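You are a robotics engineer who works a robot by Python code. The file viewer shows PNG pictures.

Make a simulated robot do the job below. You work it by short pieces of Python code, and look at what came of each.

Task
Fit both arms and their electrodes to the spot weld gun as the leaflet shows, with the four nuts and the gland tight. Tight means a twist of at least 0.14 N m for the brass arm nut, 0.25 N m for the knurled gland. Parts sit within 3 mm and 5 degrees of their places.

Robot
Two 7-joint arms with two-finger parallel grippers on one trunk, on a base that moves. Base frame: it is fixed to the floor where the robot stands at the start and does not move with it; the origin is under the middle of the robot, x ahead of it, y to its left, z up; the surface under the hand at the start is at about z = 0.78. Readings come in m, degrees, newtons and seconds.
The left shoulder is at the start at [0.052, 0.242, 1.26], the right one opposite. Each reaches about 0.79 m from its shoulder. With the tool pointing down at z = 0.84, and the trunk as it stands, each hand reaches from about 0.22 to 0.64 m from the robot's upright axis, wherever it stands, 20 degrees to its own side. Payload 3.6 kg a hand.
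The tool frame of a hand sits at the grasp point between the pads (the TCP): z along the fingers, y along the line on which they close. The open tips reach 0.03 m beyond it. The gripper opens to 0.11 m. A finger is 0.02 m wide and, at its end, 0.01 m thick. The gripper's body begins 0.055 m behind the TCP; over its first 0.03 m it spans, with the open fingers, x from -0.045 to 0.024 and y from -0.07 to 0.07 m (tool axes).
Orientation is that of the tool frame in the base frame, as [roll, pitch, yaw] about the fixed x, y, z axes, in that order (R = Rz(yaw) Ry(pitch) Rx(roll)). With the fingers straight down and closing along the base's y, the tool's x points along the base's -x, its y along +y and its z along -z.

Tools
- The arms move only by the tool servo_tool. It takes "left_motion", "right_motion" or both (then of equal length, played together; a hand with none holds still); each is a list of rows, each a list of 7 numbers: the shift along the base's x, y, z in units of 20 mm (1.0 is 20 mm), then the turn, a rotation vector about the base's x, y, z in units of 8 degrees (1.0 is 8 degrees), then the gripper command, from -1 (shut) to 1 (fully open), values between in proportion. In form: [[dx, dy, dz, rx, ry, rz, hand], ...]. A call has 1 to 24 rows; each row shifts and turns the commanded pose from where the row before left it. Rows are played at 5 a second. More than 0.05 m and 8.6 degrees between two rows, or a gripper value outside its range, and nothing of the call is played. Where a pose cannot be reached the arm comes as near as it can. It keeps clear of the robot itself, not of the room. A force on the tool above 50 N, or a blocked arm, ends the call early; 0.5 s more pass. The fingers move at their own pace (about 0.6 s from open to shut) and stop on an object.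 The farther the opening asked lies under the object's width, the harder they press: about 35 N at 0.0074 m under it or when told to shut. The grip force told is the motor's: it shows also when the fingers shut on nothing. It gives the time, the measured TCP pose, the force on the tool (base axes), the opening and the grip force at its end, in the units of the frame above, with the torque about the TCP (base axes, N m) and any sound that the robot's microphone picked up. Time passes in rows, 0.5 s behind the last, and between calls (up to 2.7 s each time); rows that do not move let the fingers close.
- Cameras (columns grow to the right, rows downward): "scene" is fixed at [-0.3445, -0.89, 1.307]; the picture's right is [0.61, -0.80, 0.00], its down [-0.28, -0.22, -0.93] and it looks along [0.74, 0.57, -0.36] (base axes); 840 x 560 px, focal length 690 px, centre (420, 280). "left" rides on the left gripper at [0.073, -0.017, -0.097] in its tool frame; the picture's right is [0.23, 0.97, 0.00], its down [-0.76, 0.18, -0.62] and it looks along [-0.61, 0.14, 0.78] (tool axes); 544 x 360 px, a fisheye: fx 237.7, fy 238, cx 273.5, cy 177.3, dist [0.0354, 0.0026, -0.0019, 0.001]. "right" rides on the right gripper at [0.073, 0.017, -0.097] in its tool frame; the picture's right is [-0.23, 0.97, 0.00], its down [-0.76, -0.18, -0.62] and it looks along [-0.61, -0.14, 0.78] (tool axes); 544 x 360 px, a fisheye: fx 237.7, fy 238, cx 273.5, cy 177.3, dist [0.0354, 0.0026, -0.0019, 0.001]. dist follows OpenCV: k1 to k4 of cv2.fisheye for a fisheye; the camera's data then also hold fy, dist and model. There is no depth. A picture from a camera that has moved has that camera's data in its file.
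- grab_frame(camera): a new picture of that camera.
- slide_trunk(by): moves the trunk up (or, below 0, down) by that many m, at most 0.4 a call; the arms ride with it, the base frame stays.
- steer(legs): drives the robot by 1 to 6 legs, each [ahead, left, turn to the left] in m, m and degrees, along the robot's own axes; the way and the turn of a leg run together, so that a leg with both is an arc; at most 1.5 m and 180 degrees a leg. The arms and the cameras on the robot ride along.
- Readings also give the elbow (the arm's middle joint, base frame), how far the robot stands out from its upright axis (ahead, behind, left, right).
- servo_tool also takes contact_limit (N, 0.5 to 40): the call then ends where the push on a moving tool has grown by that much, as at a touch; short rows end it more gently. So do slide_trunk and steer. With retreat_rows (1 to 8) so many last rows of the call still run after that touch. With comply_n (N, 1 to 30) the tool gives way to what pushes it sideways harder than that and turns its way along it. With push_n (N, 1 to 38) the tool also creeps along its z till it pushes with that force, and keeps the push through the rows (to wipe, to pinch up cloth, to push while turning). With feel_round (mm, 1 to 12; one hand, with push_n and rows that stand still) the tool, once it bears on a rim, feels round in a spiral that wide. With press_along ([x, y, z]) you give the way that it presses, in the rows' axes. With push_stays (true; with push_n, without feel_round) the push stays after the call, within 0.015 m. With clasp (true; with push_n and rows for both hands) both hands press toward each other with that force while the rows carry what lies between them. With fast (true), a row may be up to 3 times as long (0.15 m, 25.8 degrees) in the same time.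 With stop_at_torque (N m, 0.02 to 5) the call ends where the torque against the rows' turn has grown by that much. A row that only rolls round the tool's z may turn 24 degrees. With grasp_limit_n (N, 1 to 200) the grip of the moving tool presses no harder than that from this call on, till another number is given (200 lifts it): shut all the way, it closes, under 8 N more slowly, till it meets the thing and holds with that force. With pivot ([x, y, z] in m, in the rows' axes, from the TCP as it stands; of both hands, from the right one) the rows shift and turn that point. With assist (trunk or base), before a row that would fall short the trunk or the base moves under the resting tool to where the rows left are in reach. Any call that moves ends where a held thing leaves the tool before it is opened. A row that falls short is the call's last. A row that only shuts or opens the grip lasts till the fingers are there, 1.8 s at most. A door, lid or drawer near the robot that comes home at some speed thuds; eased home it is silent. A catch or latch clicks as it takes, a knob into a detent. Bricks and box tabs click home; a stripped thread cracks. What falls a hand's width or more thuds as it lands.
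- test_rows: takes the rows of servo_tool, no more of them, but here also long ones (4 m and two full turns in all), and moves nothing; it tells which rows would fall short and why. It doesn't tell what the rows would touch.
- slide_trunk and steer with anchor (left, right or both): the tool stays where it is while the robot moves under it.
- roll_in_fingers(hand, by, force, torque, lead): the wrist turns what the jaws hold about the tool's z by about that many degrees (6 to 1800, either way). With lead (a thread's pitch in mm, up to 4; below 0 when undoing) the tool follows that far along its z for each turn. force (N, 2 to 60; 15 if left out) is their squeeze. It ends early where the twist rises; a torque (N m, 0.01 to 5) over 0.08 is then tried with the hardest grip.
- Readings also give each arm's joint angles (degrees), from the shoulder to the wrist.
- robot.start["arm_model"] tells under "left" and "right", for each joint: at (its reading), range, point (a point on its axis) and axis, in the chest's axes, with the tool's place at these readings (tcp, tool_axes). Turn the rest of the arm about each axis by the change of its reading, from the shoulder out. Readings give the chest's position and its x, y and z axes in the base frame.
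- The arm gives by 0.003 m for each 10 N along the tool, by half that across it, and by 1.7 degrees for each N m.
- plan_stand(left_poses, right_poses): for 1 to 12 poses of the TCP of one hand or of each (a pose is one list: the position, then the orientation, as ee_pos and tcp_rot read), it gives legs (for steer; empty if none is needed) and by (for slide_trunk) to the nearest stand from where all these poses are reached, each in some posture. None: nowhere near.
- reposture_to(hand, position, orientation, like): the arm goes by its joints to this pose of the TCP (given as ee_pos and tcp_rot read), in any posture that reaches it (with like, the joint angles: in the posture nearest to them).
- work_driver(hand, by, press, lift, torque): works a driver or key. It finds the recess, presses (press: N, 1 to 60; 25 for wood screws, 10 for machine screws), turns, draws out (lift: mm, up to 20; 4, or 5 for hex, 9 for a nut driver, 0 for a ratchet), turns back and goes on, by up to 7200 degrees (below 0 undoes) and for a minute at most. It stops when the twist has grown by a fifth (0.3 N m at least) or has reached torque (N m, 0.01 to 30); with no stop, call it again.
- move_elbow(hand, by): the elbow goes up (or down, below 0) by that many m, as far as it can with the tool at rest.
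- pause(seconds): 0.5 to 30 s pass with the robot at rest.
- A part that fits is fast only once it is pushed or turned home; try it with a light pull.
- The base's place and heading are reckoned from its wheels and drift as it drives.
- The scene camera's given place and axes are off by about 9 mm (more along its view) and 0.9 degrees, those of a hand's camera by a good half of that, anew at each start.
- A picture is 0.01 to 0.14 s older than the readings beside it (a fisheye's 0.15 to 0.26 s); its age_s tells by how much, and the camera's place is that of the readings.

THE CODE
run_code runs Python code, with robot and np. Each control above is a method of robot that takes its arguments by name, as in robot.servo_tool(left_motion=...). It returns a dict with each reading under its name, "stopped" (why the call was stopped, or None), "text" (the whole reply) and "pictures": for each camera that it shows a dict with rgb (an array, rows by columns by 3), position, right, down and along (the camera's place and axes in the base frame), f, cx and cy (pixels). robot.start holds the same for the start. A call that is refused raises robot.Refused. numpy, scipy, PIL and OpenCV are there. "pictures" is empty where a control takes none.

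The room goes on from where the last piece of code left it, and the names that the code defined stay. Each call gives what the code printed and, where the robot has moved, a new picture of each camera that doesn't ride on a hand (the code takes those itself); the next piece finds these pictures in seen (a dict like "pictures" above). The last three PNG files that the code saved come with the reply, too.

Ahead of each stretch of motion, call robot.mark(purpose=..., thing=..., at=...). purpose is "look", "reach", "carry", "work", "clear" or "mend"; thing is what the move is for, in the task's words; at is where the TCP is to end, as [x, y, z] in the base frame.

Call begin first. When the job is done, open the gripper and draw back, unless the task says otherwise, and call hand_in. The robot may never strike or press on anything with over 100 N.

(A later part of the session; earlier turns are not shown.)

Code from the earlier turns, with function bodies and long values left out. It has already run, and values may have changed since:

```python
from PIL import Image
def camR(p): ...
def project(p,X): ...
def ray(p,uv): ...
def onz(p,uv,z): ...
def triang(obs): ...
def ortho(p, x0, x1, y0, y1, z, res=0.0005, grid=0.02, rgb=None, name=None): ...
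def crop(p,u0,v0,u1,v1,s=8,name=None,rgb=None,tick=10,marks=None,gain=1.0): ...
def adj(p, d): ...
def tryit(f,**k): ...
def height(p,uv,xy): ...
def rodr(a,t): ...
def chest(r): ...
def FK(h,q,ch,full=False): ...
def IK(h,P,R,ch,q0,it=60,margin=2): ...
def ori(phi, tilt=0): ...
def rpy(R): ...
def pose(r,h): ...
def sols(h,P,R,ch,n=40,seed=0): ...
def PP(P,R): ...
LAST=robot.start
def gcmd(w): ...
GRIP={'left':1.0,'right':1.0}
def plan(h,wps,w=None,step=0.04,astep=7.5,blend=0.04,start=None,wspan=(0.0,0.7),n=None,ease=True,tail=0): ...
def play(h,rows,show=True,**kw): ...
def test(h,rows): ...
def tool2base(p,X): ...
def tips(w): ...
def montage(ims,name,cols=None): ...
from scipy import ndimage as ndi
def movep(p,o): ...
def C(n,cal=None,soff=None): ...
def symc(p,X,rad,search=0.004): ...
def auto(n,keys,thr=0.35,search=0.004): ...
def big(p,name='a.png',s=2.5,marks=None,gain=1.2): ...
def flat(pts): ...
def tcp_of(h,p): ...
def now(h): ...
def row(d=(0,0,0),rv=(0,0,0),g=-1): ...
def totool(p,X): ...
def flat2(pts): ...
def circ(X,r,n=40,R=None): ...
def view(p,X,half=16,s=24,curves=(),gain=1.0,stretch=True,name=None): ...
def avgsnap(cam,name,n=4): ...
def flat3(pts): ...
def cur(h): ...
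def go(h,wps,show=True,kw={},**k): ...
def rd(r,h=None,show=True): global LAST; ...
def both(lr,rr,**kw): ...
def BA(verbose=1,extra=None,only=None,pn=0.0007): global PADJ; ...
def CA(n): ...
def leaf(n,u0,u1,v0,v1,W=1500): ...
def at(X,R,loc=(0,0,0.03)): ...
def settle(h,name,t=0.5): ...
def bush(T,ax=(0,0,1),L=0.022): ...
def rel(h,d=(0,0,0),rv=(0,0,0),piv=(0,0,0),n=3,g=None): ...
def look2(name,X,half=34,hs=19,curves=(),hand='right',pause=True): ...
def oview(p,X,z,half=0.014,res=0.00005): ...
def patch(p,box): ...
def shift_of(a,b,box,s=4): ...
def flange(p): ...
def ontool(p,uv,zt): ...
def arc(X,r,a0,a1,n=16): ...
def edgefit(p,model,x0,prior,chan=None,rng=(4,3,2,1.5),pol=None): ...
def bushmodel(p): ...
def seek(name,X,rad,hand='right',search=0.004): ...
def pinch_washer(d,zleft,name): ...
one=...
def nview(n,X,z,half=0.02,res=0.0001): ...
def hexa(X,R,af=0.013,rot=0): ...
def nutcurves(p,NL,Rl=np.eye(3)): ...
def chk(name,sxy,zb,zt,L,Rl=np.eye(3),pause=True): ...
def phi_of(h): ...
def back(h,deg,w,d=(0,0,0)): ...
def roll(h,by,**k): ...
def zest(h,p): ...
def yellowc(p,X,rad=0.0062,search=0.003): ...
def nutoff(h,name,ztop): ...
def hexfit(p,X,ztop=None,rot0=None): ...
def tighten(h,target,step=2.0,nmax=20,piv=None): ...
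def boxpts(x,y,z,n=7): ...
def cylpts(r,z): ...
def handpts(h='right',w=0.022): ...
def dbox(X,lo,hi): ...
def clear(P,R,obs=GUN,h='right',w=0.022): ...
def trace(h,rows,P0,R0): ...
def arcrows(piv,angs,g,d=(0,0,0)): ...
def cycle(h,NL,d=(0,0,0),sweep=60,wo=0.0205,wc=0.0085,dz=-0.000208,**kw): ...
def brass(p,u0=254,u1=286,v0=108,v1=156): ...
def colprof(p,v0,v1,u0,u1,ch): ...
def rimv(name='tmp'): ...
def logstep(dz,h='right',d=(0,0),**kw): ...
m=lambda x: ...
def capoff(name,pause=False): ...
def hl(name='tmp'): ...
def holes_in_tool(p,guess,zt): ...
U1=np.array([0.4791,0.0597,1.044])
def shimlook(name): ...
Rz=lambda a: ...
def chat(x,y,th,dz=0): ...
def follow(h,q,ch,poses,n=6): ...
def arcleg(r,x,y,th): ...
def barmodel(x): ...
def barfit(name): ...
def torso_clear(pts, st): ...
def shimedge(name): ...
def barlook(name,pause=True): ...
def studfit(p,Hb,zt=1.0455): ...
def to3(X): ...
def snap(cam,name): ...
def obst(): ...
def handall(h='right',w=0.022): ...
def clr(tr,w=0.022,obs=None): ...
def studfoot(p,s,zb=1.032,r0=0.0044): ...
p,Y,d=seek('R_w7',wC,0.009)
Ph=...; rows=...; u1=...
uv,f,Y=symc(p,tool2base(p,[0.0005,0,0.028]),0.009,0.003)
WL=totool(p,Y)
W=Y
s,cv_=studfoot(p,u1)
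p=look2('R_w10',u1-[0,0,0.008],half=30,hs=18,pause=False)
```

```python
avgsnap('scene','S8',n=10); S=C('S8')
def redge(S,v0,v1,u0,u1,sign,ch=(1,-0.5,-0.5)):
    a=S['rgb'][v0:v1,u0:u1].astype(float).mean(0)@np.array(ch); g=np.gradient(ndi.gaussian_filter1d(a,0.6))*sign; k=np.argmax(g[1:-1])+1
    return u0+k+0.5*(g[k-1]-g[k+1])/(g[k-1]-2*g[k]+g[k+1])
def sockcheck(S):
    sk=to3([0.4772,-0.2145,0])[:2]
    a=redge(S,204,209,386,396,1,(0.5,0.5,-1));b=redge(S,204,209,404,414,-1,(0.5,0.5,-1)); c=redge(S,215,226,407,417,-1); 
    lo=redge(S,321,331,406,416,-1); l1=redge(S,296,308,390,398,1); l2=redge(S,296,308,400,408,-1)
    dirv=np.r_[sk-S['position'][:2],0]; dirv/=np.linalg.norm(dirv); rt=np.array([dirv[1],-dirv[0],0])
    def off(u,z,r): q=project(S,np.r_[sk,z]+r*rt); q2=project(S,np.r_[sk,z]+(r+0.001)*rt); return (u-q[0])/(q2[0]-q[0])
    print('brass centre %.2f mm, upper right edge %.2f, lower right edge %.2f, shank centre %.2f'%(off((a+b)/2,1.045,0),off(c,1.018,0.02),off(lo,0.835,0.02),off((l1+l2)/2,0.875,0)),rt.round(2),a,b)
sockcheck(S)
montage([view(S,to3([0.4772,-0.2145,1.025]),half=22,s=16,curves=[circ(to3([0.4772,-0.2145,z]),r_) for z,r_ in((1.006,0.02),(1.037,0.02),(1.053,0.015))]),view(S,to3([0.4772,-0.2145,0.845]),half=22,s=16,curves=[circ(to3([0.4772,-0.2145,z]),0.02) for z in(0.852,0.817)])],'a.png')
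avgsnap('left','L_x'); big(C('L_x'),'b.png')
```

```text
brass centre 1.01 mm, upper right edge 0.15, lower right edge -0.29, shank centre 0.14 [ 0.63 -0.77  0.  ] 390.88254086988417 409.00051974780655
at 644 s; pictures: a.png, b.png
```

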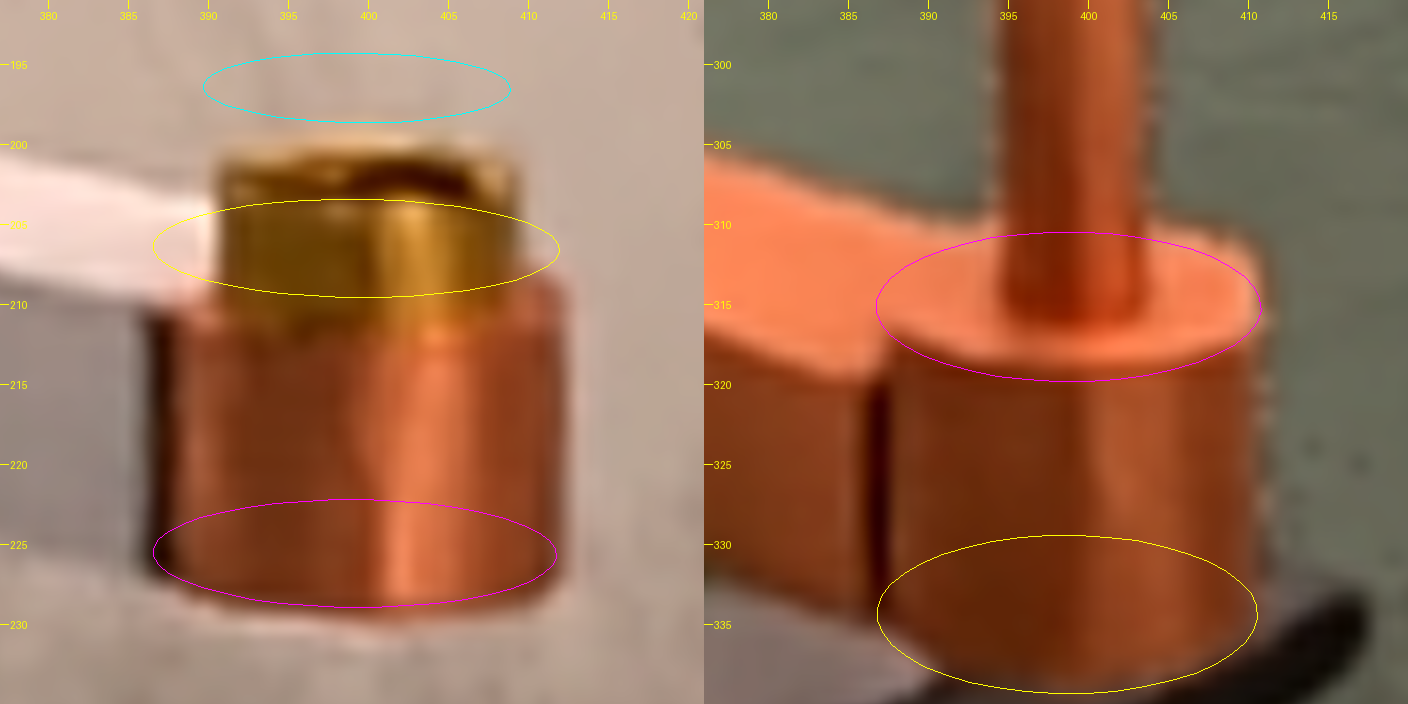

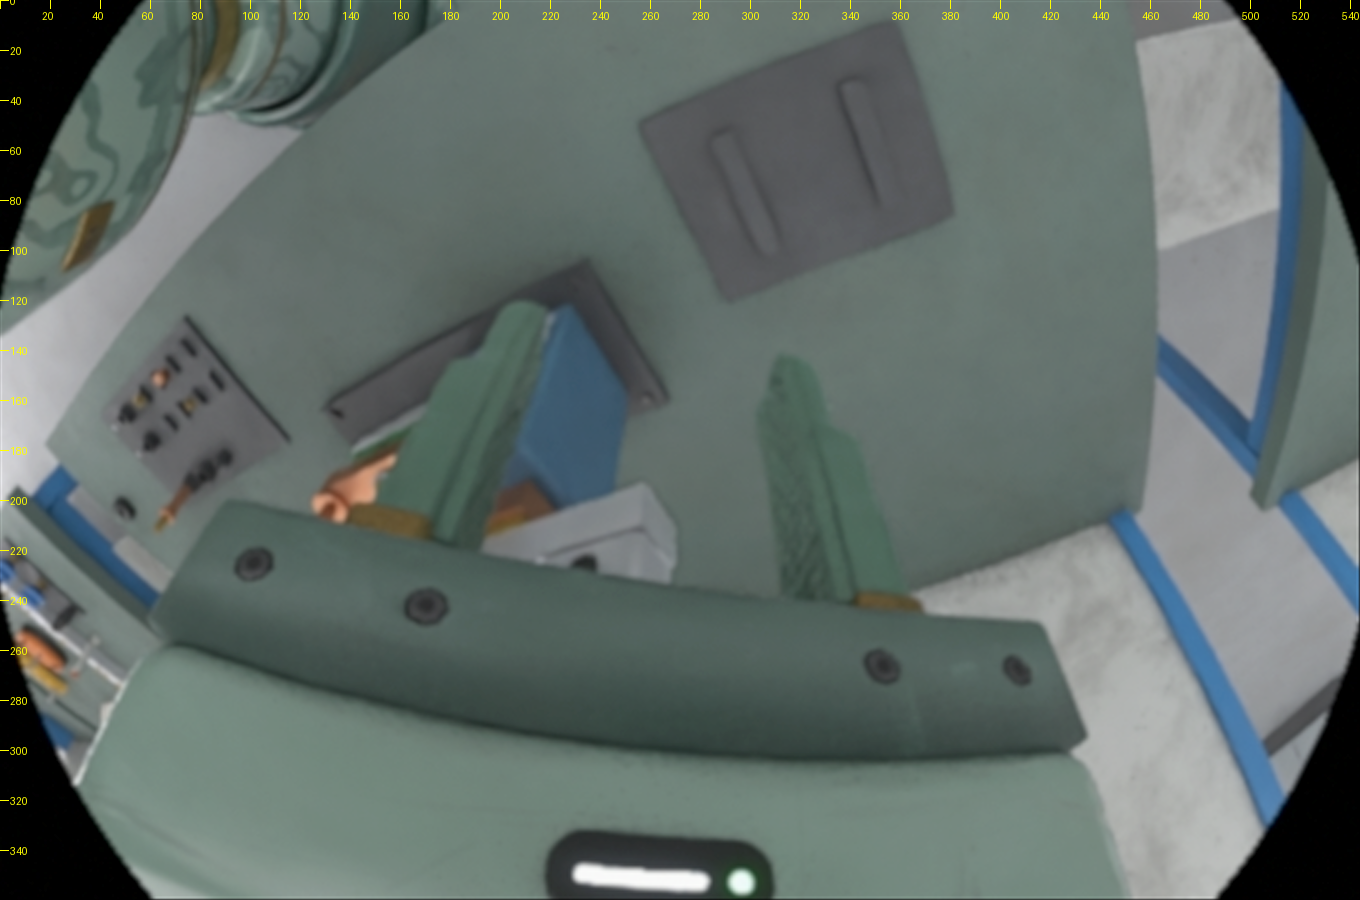

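```python
print(LAST['time_s'],LAST['right_ee_pos'],LAST['right_grip_width'])
nC=to3([0.262,-0.429,0.7977]); nC[:2]=(nC[:2]+[0.2588,-0.4299])/2; Rn=ori(373.5)
P0,R0=cur('right')
robot.mark(purpose='clear',thing='fourth washer',at=(P0+[0,0,0.04]).tolist())
r=play('right',[row((0,0,0.0005),g=gcmd(0.028)),row(g=gcmd(0.028))],show=False)
avgsnap('right','R_w11'); view(C('R_w11'),u1-[0,0,0.008],half=30,s=14,name='b.png')
Ph=np.r_[nC[:2],0.841]
rows=plan('right',[(P0+[0,0,0.055],R0),(np.array([0.38,-0.16,1.12]),ori(325)),(Ph+[0.012,0.015,0.10],Rn),(Ph,Rn)],start=(P0,R0),blend=0.05,step=0.04,w=0.023,wspan=(0.3,0.8))
print(len(rows),clr(trace('right',rows,P0,R0),0.028)); test('right',rows+[row((0,0,-0.02),g=GRIP['right'])])
robot.mark(purpose='reach',thing='third brass arm nut',at=[nC[0],nC[1],0.823])
r=play('right',rows)
p=settle('right','R_n0'); dzc=zest('right',p)-p['tcp'][0][2]
Y,ang,amp,f=hexfit(p,nC-[0,0,dzc]); d=Y-p['tcp'][0]; print(Y.round(4),ang,amp,f,d.round(4),phi_of('right'))
view(p,Y,half=36,s=14,curves=[hexa(Y,Rz(ang))],name='a.png')
```

```text
644.0 [0.4767, 0.0576, 1.0644] 0.02
20 [0.0, 0.014, 0.029, 0.055, 0.056, 0.056, 0.059, 0.066, 0.071, 0.073, 0.082, 0.092, 0.092, 0.101, 0.118, 0.137, 0.159, 0.176, 0.186, 0.193, 0.197]
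TEST 21 right hand would fall short: row 12, 13, 14, 15, 16, 17 (row 12: joint 4 at its end (1 is at the shoulder); short by 0.024 m and 3.0 degrees; another posture of the arm reaches the last pose; with assist the robot looks for a place from which the rows are in reach)
t=647.9 right P [ 0.336  -0.2591  1.0519] rpy [179.5, 0.6, -15.9] F [-0.7, -0.1, 0.4] T [-0.02, 0.02, -0.01] w 0.025 gf 0.0 q [93, 60, -92, 144, 121, -108, -40] el [ 0.31 -0.55  1.25]
  | right hand out of reach, approached as far as the arm can: row 12 (row 12: joint 4 at its end (1 is at the shoulder); short by 0.023 m and 3.0 degrees)
  | right joints allow a turn about the tool's z of: [220.0, -160.0]
[ 0.2578 -0.4292  0.7979] 34.16899911014619 0.007148951961767233 0.4137679934501648 [-0.0782 -0.169  -0.2531] 344.1
at 648 s; pictures: scene, b.png, a.png
```

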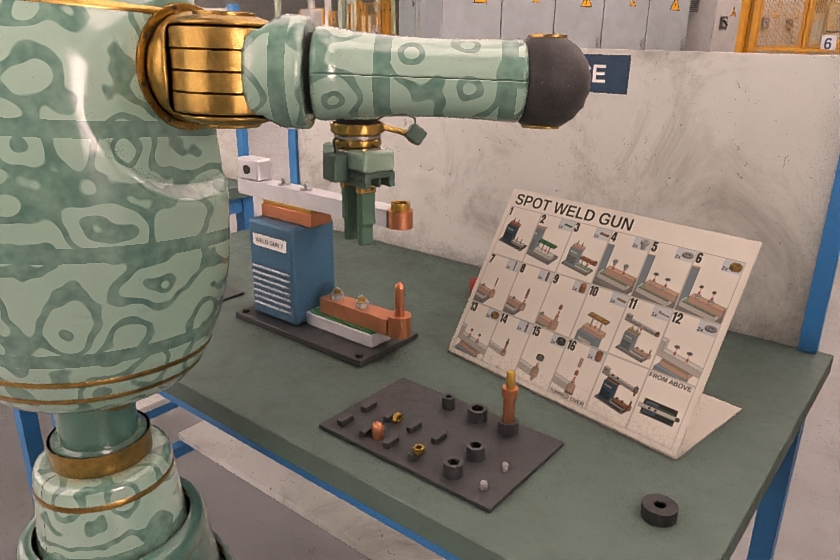

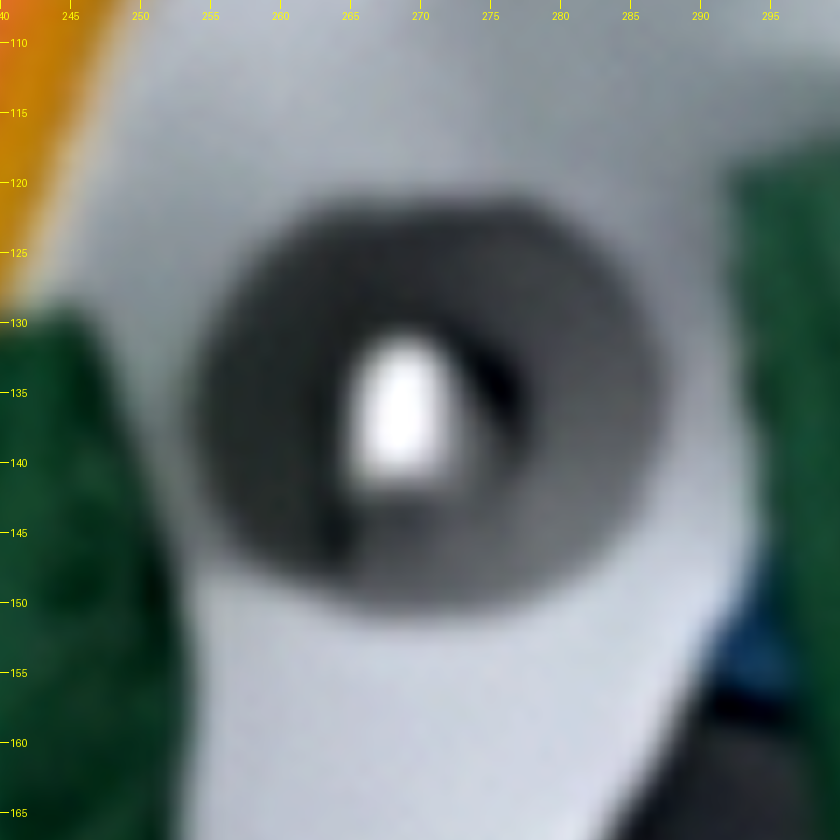

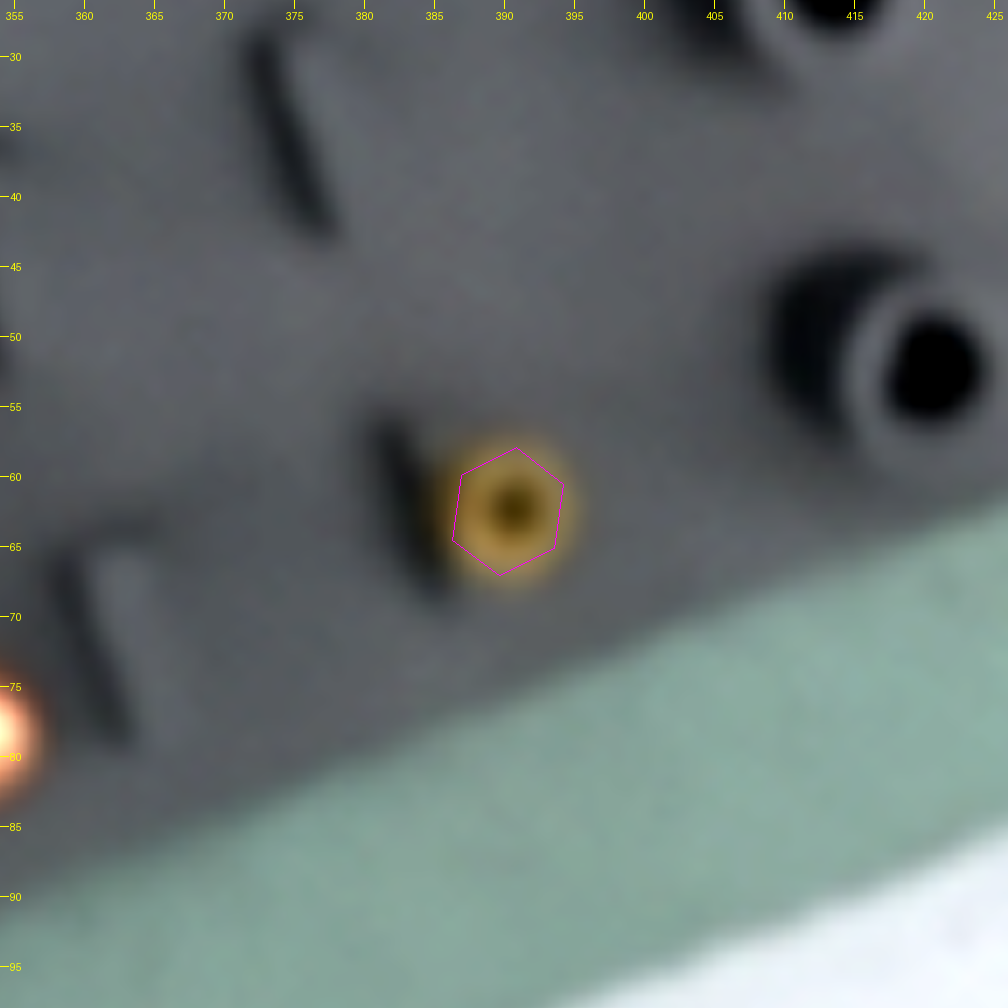

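```python
def okrows(h,rows):
    t=test(h,rows)['text']; return t.startswith('every row')
P0,R0=cur('right')
rows=plan('right',[(np.array([0.33,-0.335,0.94]),ori(358)),(Ph+[0.008,0.008,0.035],Rn),(Ph,Rn)],start=(P0,R0),blend=0.04,step=0.035,w=0.023)
if okrows('right',rows+[row((0,0,-0.02),g=GRIP['right'])]):
    r=play('right',rows)
    p=settle('right','R_n0'); dzc=zest('right',p)-p['tcp'][0][2]
    Y,ang,amp,f=hexfit(p,nC-[0,0,dzc]); d=Y-p['tcp'][0]; print(Y.round(4),ang,amp,f,d.round(4),phi_of('right'))
    view(p,Y,half=36,s=14,curves=[hexa(Y,Rz(ang))],name='a.png')
```

```text
TEST 12 every row is in reach
t=651.0 right P [ 0.2583 -0.4317  0.8427] rpy [-179.9, 0.4, 13.4] F [0.0, 0.1, 0.4] T [0.04, 0.02, 0.0] w 0.0229 gf 0.0 q [52, 88, -105, 131, 60, -60, -112] el [ 0.15 -0.62  1.23]
  | right joints allow a turn about the tool's z of: [280.0, -60.0]
[ 0.2552 -0.4311  0.7967] 14.199589830221752 0.044957035819817144 0.06757528334856033 [-0.0013  0.0005 -0.043 ] 13.399999999999999
at 652 s; pictures: scene, a.png
```

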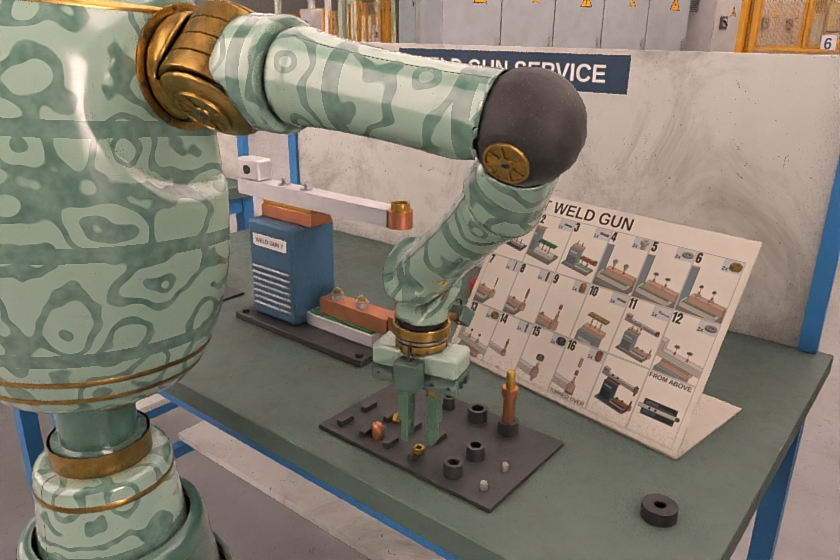

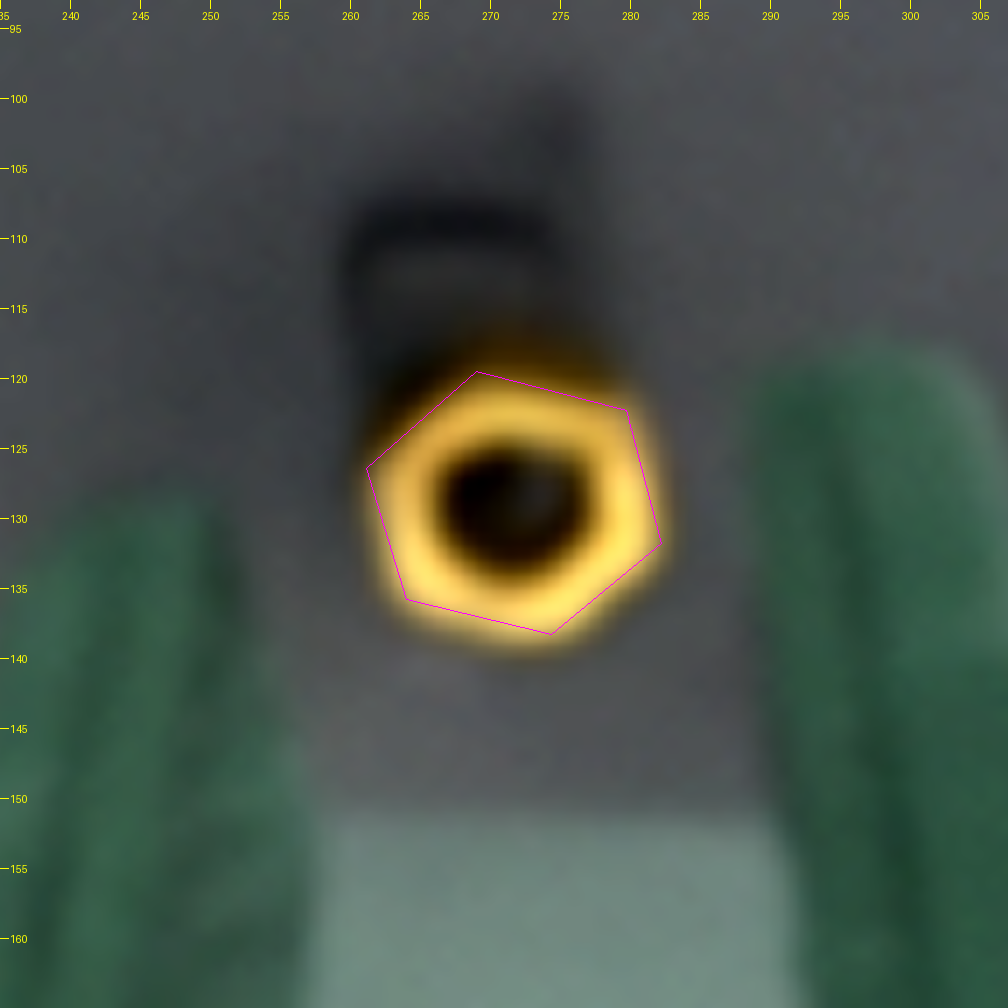

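```python
g=GRIP['right']; dz=d[2]+0.0243
r=play('right',[row((d[0]*0.7,d[1]*0.7,dz*0.3),(0,0,0.5),g),row((d[0]*0.3,d[1]*0.3,dz*0.3),g=g),row((0,0,dz*0.25),g=g),row((0,0,dz*0.15),g=g),row(g=g)],contact_limit=4)
r=play('right',[row(g=gcmd(0.017)),row(g=-1),row(g=-1),row(g=-1)],grasp_limit_n=25)
avgsnap('right','R_n1'); p=C('R_n1'); dzc=zest('right',p)-p['tcp'][0][2]
Y,ang,amp,f=hexfit(p,tool2base(p,[0,0,0])*[1,1,0]+[0,0,0.7977-dzc]); NL=totool(p,Y); print(NL.round(4),ang,f)
view(p,Y,half=30,s=14,curves=[hexa(Y,Rz(ang))],name='a.png')
Rl=np.eye(3); NBt=NL+[0,0,0.0065]
u1=np.array([0.4768,0.0558,1.046]); u2=np.array([0.4765,-0.0048,1.046])
P0,R0=cur('right'); Ph=at(u1+[0,0,0.008],Rn,NBt)
rows=plan('right',[(P0+[0.004,0.004,0.06],R0),(np.array([0.37,-0.32,0.98]),Rn),(np.array([0.39,-0.12,1.11]),Rn),(Ph+[-0.012,-0.025,0.035],Rn),(Ph,Rn)],start=(P0,R0),blend=0.05,step=0.04)
print(len(rows),clr(trace('right',rows,P0,R0),0.013)); print(okrows('right',rows))
```

```text
t=653.1 right P [ 0.2589 -0.4321  0.8242] rpy [-179.9, 0.3, 14.0] F [-0.9, -0.5, 1.6] T [0.04, 0.02, 0.01] w 0.0228 gf 0.2 q [51, 85, -105, 128, 57, -58, -112] el [ 0.16 -0.61  1.22]
  | right joints allow a turn about the tool's z of: [280.0, -60.0]
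  | stopped in row 5 (right hand): the force on the tool changed by as much as was asked; the commanded pose now lies on the row's line, as far along as the tool got
t=654.9 right P [ 0.2588 -0.4325  0.8244] rpy [-179.9, 0.4, 13.9] F [0.6, -0.3, -0.1] T [0.0, -0.02, 0.0] w 0.0125 gf 19.8 q [51, 86, -105, 128, 58, -58, -112] el [ 0.16 -0.62  1.22]
  | right joints allow a turn about the tool's z of: [280.0, -60.0]
[-0.0007 -0.0001  0.025 ] 6.8350074343858545 0.15523922443389893
19 [0.197, 0.197, 0.19, 0.167, 0.136, 0.106, 0.078, 0.054, 0.035, 0.049, 0.06, 0.057, 0.06, 0.061, 0.058, 0.054, 0.055, 0.051, 0.033, 0.022]
TEST 19 every row is in reach
True
at 655 s; pictures: scene, a.png
```

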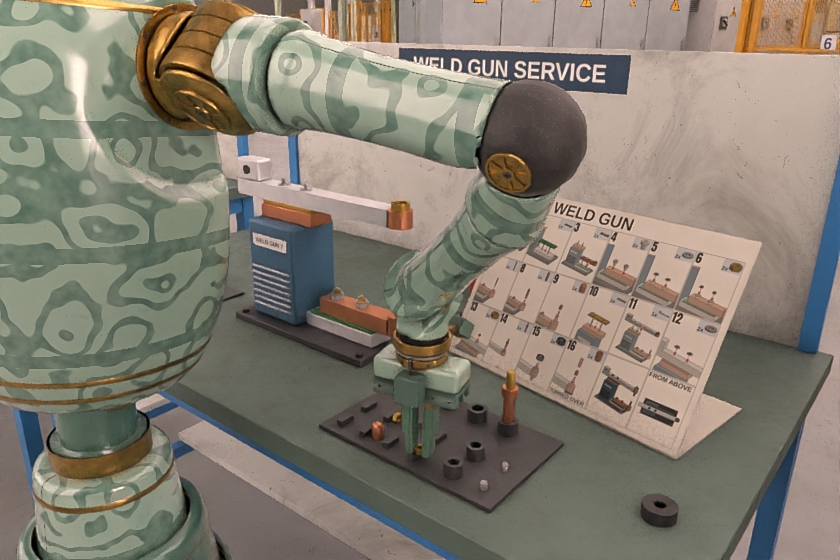

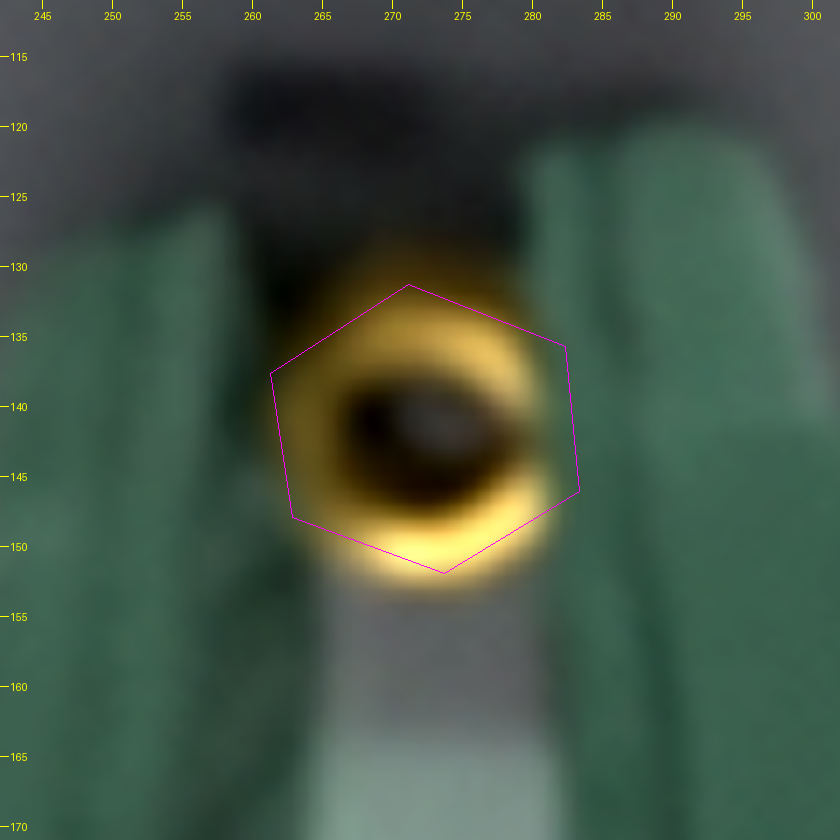

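```python
print(np.round(np.array(rows),2))
avgsnap('right','R0'); p=C('R0'); Image.fromarray(p['rgb']).resize((1088,720),Image.LANCZOS).save('a.png')
print(p['tcp'][0], phi_of('right'))
```

```text
[[ 0.05  0.05  0.69  0.    0.    0.   -1.  ]
 [ 0.13  0.13  1.38  0.    0.    0.   -1.  ]
 [ 0.84  0.83  1.57 -0.   -0.01 -0.01 -1.  ]
 [ 1.16  1.16  1.12 -0.   -0.01 -0.01 -1.  ]
 [ 1.19  1.19  1.06 -0.   -0.01 -0.01 -1.  ]
 [ 1.17  1.2   1.07 -0.   -0.01 -0.01 -1.  ]
 [ 0.86  1.4   1.11 -0.   -0.01 -0.01 -1.  ]
 [ 0.42  1.59  1.1   0.    0.    0.   -1.  ]
 [ 0.17  1.66  1.08  0.    0.    0.   -1.  ]
 [ 0.17  1.66  1.08  0.    0.    0.   -1.  ]
 [ 0.17  1.66  1.08  0.    0.    0.   -1.  ]
 [ 0.19  1.67  1.06  0.    0.    0.   -1.  ]
 [ 0.45  1.77  0.76  0.    0.    0.   -1.  ]
 [ 0.75  1.8   0.34  0.    0.    0.   -1.  ]
 [ 0.89  1.77  0.12  0.    0.    0.   -1.  ]
 [ 0.89  1.77  0.12  0.    0.    0.   -1.  ]
 [ 0.88  1.76 -0.2   0.    0.    0.   -1.  ]
 [ 0.46  0.94 -0.87  0.    0.    0.   -1.  ]
 [ 0.19  0.39 -0.54  0.    0.    0.   -1.  ]]
[ 0.25655767 -0.43178047  0.8221921 ] 13.900000000000002
at 655 s; pictures: a.png
```

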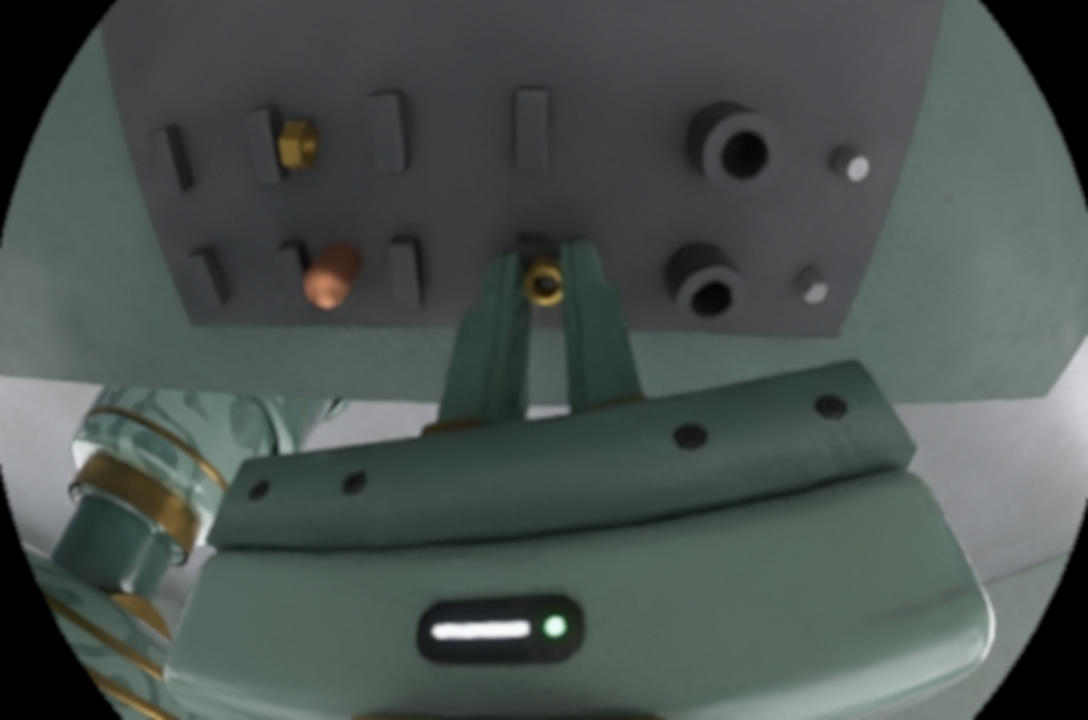

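```python
robot.mark(purpose='carry',thing='third brass arm nut',at=[float(x) for x in Ph])
r=play('right',rows)
p=settle('right','N3a')
print(p['tcp'][0],tool2base(p,NL),tool2base(p,NBt))
look2('N3a',np.r_[u1[:2],1.046],half=34,hs=16,curves=[circ(u1,0.004),circ(np.r_[u1[:2],1.035],0.008)]+nutcurves(p,NL,Rl),pause=False)
```

```text
t=659.3 right P [0.4783 0.0563 1.0858] rpy [180.0, 0.1, 13.8] F [0.0, 0.0, 0.2] T [0.02, -0.03, 0.0] w 0.0125 gf 20.1 q [95, -5, -87, 70, 126, -114, -76] el [ 0.4  -0.22  1.26]
  | right joints allow a turn about the tool's z of: [280.0, -120.0]
[0.47652068 0.05569461 1.08449788] [0.47581429 0.05563952 1.0595455 ] [0.47582309 0.0556423  1.0530455 ]
cam tcp [0.4765 0.0557 1.0845] [-179.99   -0.08   13.77] read [0.4783, 0.0561, 1.0857] F [0.2, 0.3, 0.0] T [-0.01, -0.03, 0.01] w 0.0125
at 660 s; pictures: scene, a.png
```

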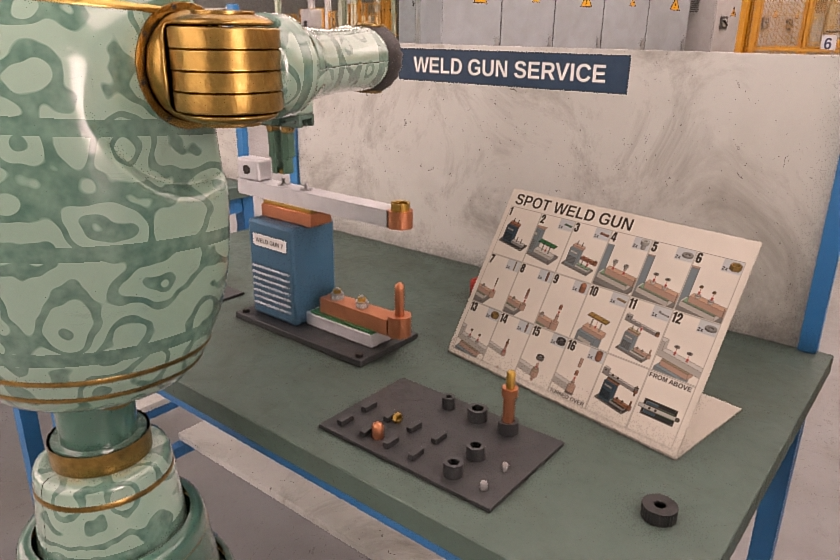

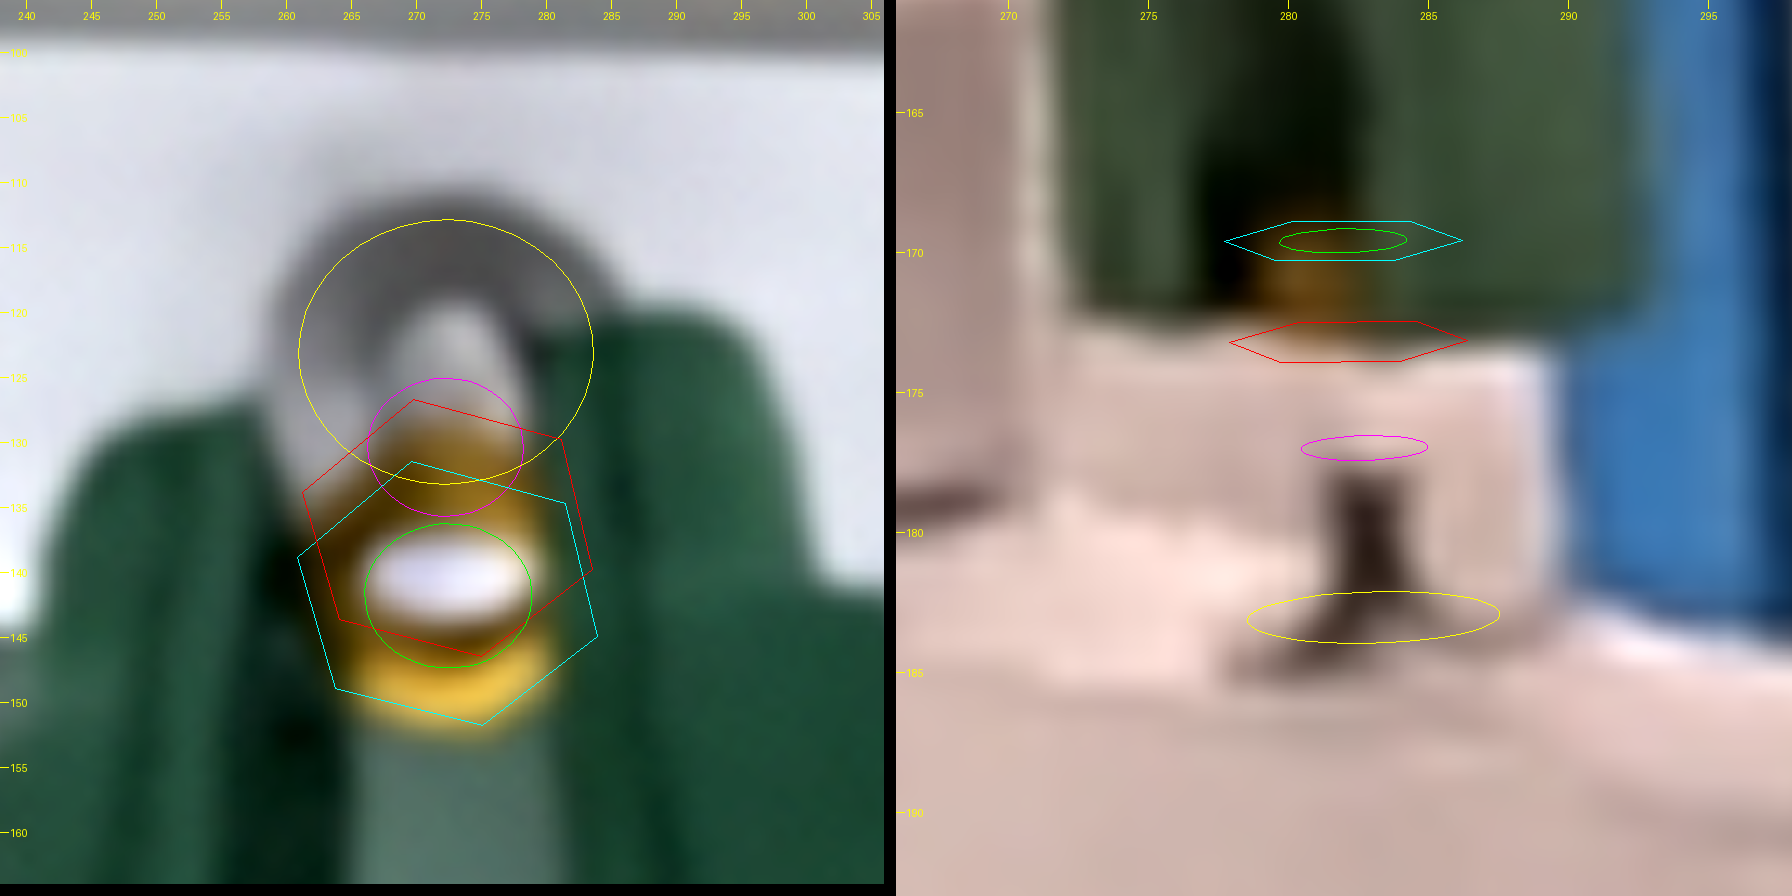

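```python
p=C('N3a')
s,m=studfoot(p,u1,zb=1.035,r0=0.004)
W=tool2base(p,NBt); print('stud',s,'nut',W,'d',s-W)
x,e=edgefit(p,one(p,u1[:2],1.035),[0,0,0,0.010],[0.003,0.003,0.0001,0.001]); print(x,e)
view(p,np.r_[u1[:2],1.046],half=24,s=20,curves=m+one(p,u1[:2],1.035)(x)+nutcurves(p,NL,Rl),name='a.png')
```

```text
stud [0.48276441 0.05446532 1.03504894] nut [0.47582309 0.0556423  1.0530455 ] d [ 0.00694133 -0.00117699 -0.01799656]
[-0.00059714 -0.00013785  0.00000048  0.01024855] 0.13
at 660 s; pictures: a.png
```

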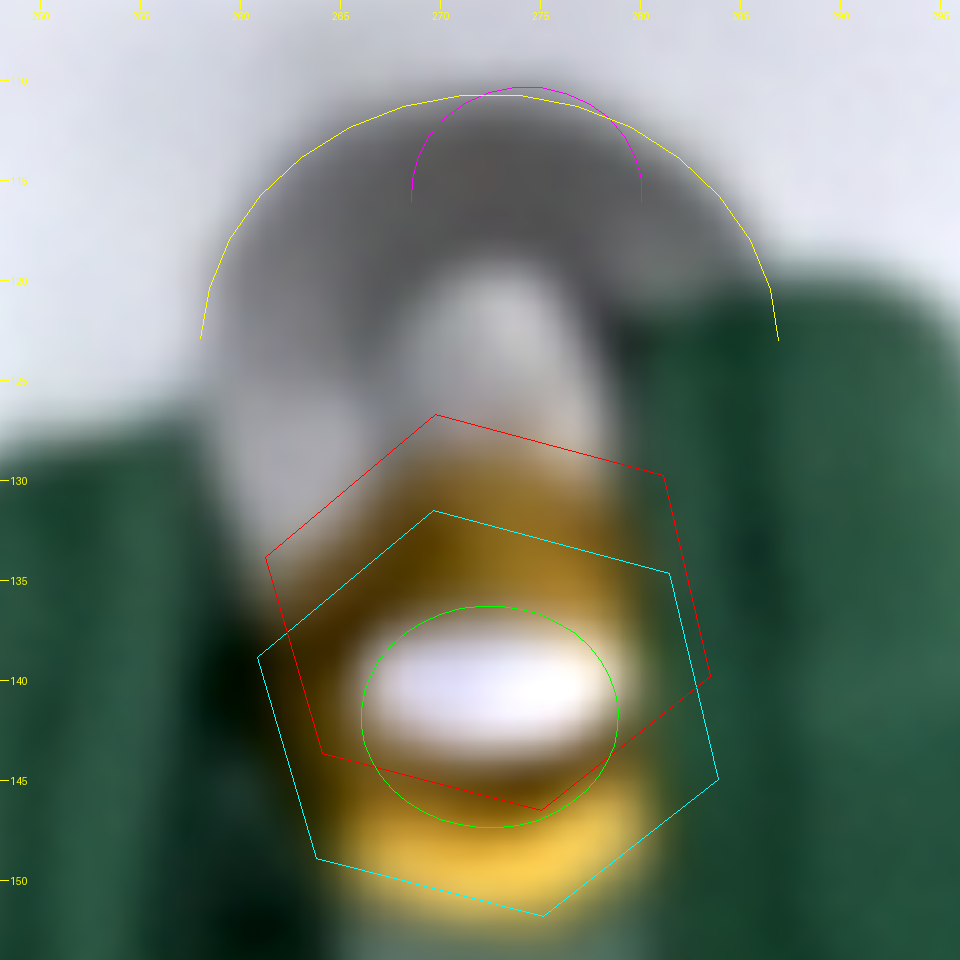

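```python
NL=NL+np.array([-0.0007,0,0]); NBt=NL+[0,0,0.0065]
robot.mark(purpose='work',thing='third brass arm nut',at=[0.4788,0.0561,1.074])
rows=[row((0.0012,0.0002,-0.002),g=-1),row((0,0,-0.003),g=-1)]+[row((0,0,-0.0015),g=-1)]*6
r=play('right',rows,contact_limit=4)
p=look2('N3b',np.r_[u1[:2],1.046],half=30,hs=16,curves=[circ(u1,0.004),circ(np.r_[u1[:2],1.035],0.010)])
print(tool2base(p,NBt))
```

```text
t=661.6 right P [0.4795 0.0584 1.0758] rpy [180.0, 0.2, 13.8] F [0.6, -1.1, 0.2] T [-0.02, 0.02, 0.0] w 0.0125 gf 19.6 q [94, -6, -87, 69, 125, -113, -77] el [ 0.4  -0.22  1.25]
  | right joints allow a turn about the tool's z of: [280.0, -120.0]
  | stopped in row 7 (right hand): the force on the tool changed by as much as was asked; the commanded pose now lies on the row's line, as far along as the tool got
cam tcp [0.4781 0.0558 1.0765] [179.96  -0.05  13.67] read [0.4796, 0.0584, 1.0758] F [-0.7, -0.2, 0.9] T [-0.02, -0.01, -0.01] w 0.0125
[0.4767053  0.05559666 1.04506691]
at 662 s; pictures: scene, a.png
```

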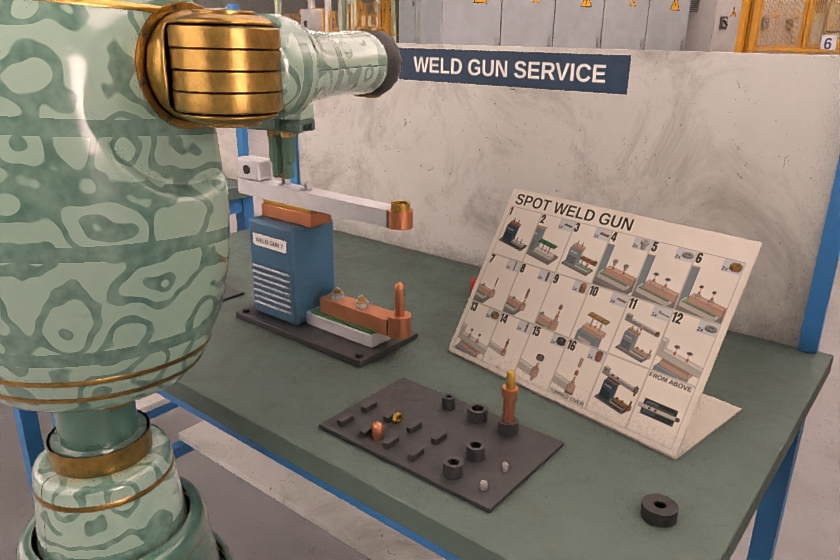

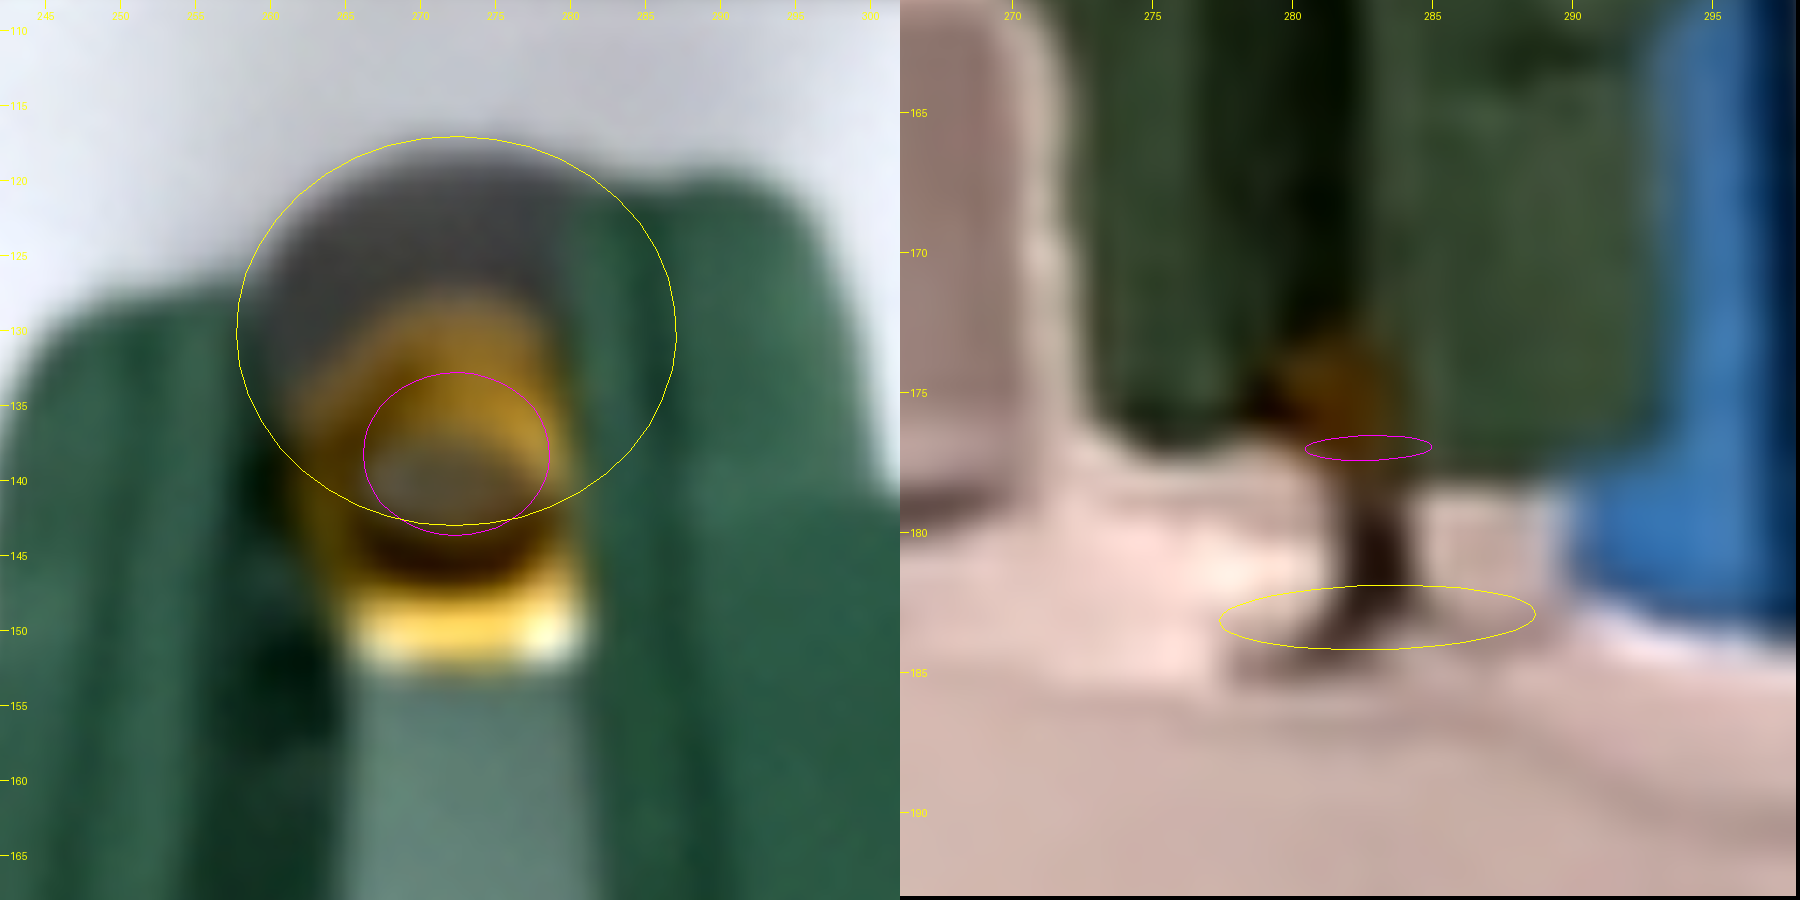

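```python
R=now('right')[1]; piv=[float(x) for x in R@NL]
angs=[0,0,-8,-16]+[-22]*9+[-16,-8]
rows=[row((0,0,0),(0,0,a),-1) for a in angs]
try:
    print(robot.test_rows(right_motion=rows)['text'][:300])
    r=play('right',rows,push_n=4,pivot=piv,stop_at_torque=0.12)
except robot.Refused as e:
    print('refused',e)
p=look2('N3c',np.r_[u1[:2],1.044],half=30,hs=16,curves=[circ(u1,0.004),circ(np.r_[u1[:2],1.035],0.010)],pause=False)
print(tool2base(p,NBt))
```

```text
every row is in reach
t=665.6 right P [0.4776 0.0579 1.0708] rpy [-179.9, 0.2, 127.2] F [0.6, -1.9, 5.4] T [-0.01, -0.01, 0.02] w 0.0125 gf 19.5 q [122, -15, -129, 70, 156, -74, 142] el [ 0.37 -0.18  1.38]
  | right joints allow a turn about the tool's z of: [30.0, -360.0]
cam tcp [0.4759 0.0561 1.0695] [-179.88    0.04  127.13] read [0.4776, 0.0579, 1.0708] F [0.6, -1.9, 5.4] T [-0.01, -0.01, 0.02] w 0.0125
[0.47667261 0.05488088 1.03803348]
at 666 s; pictures: scene, a.png
```

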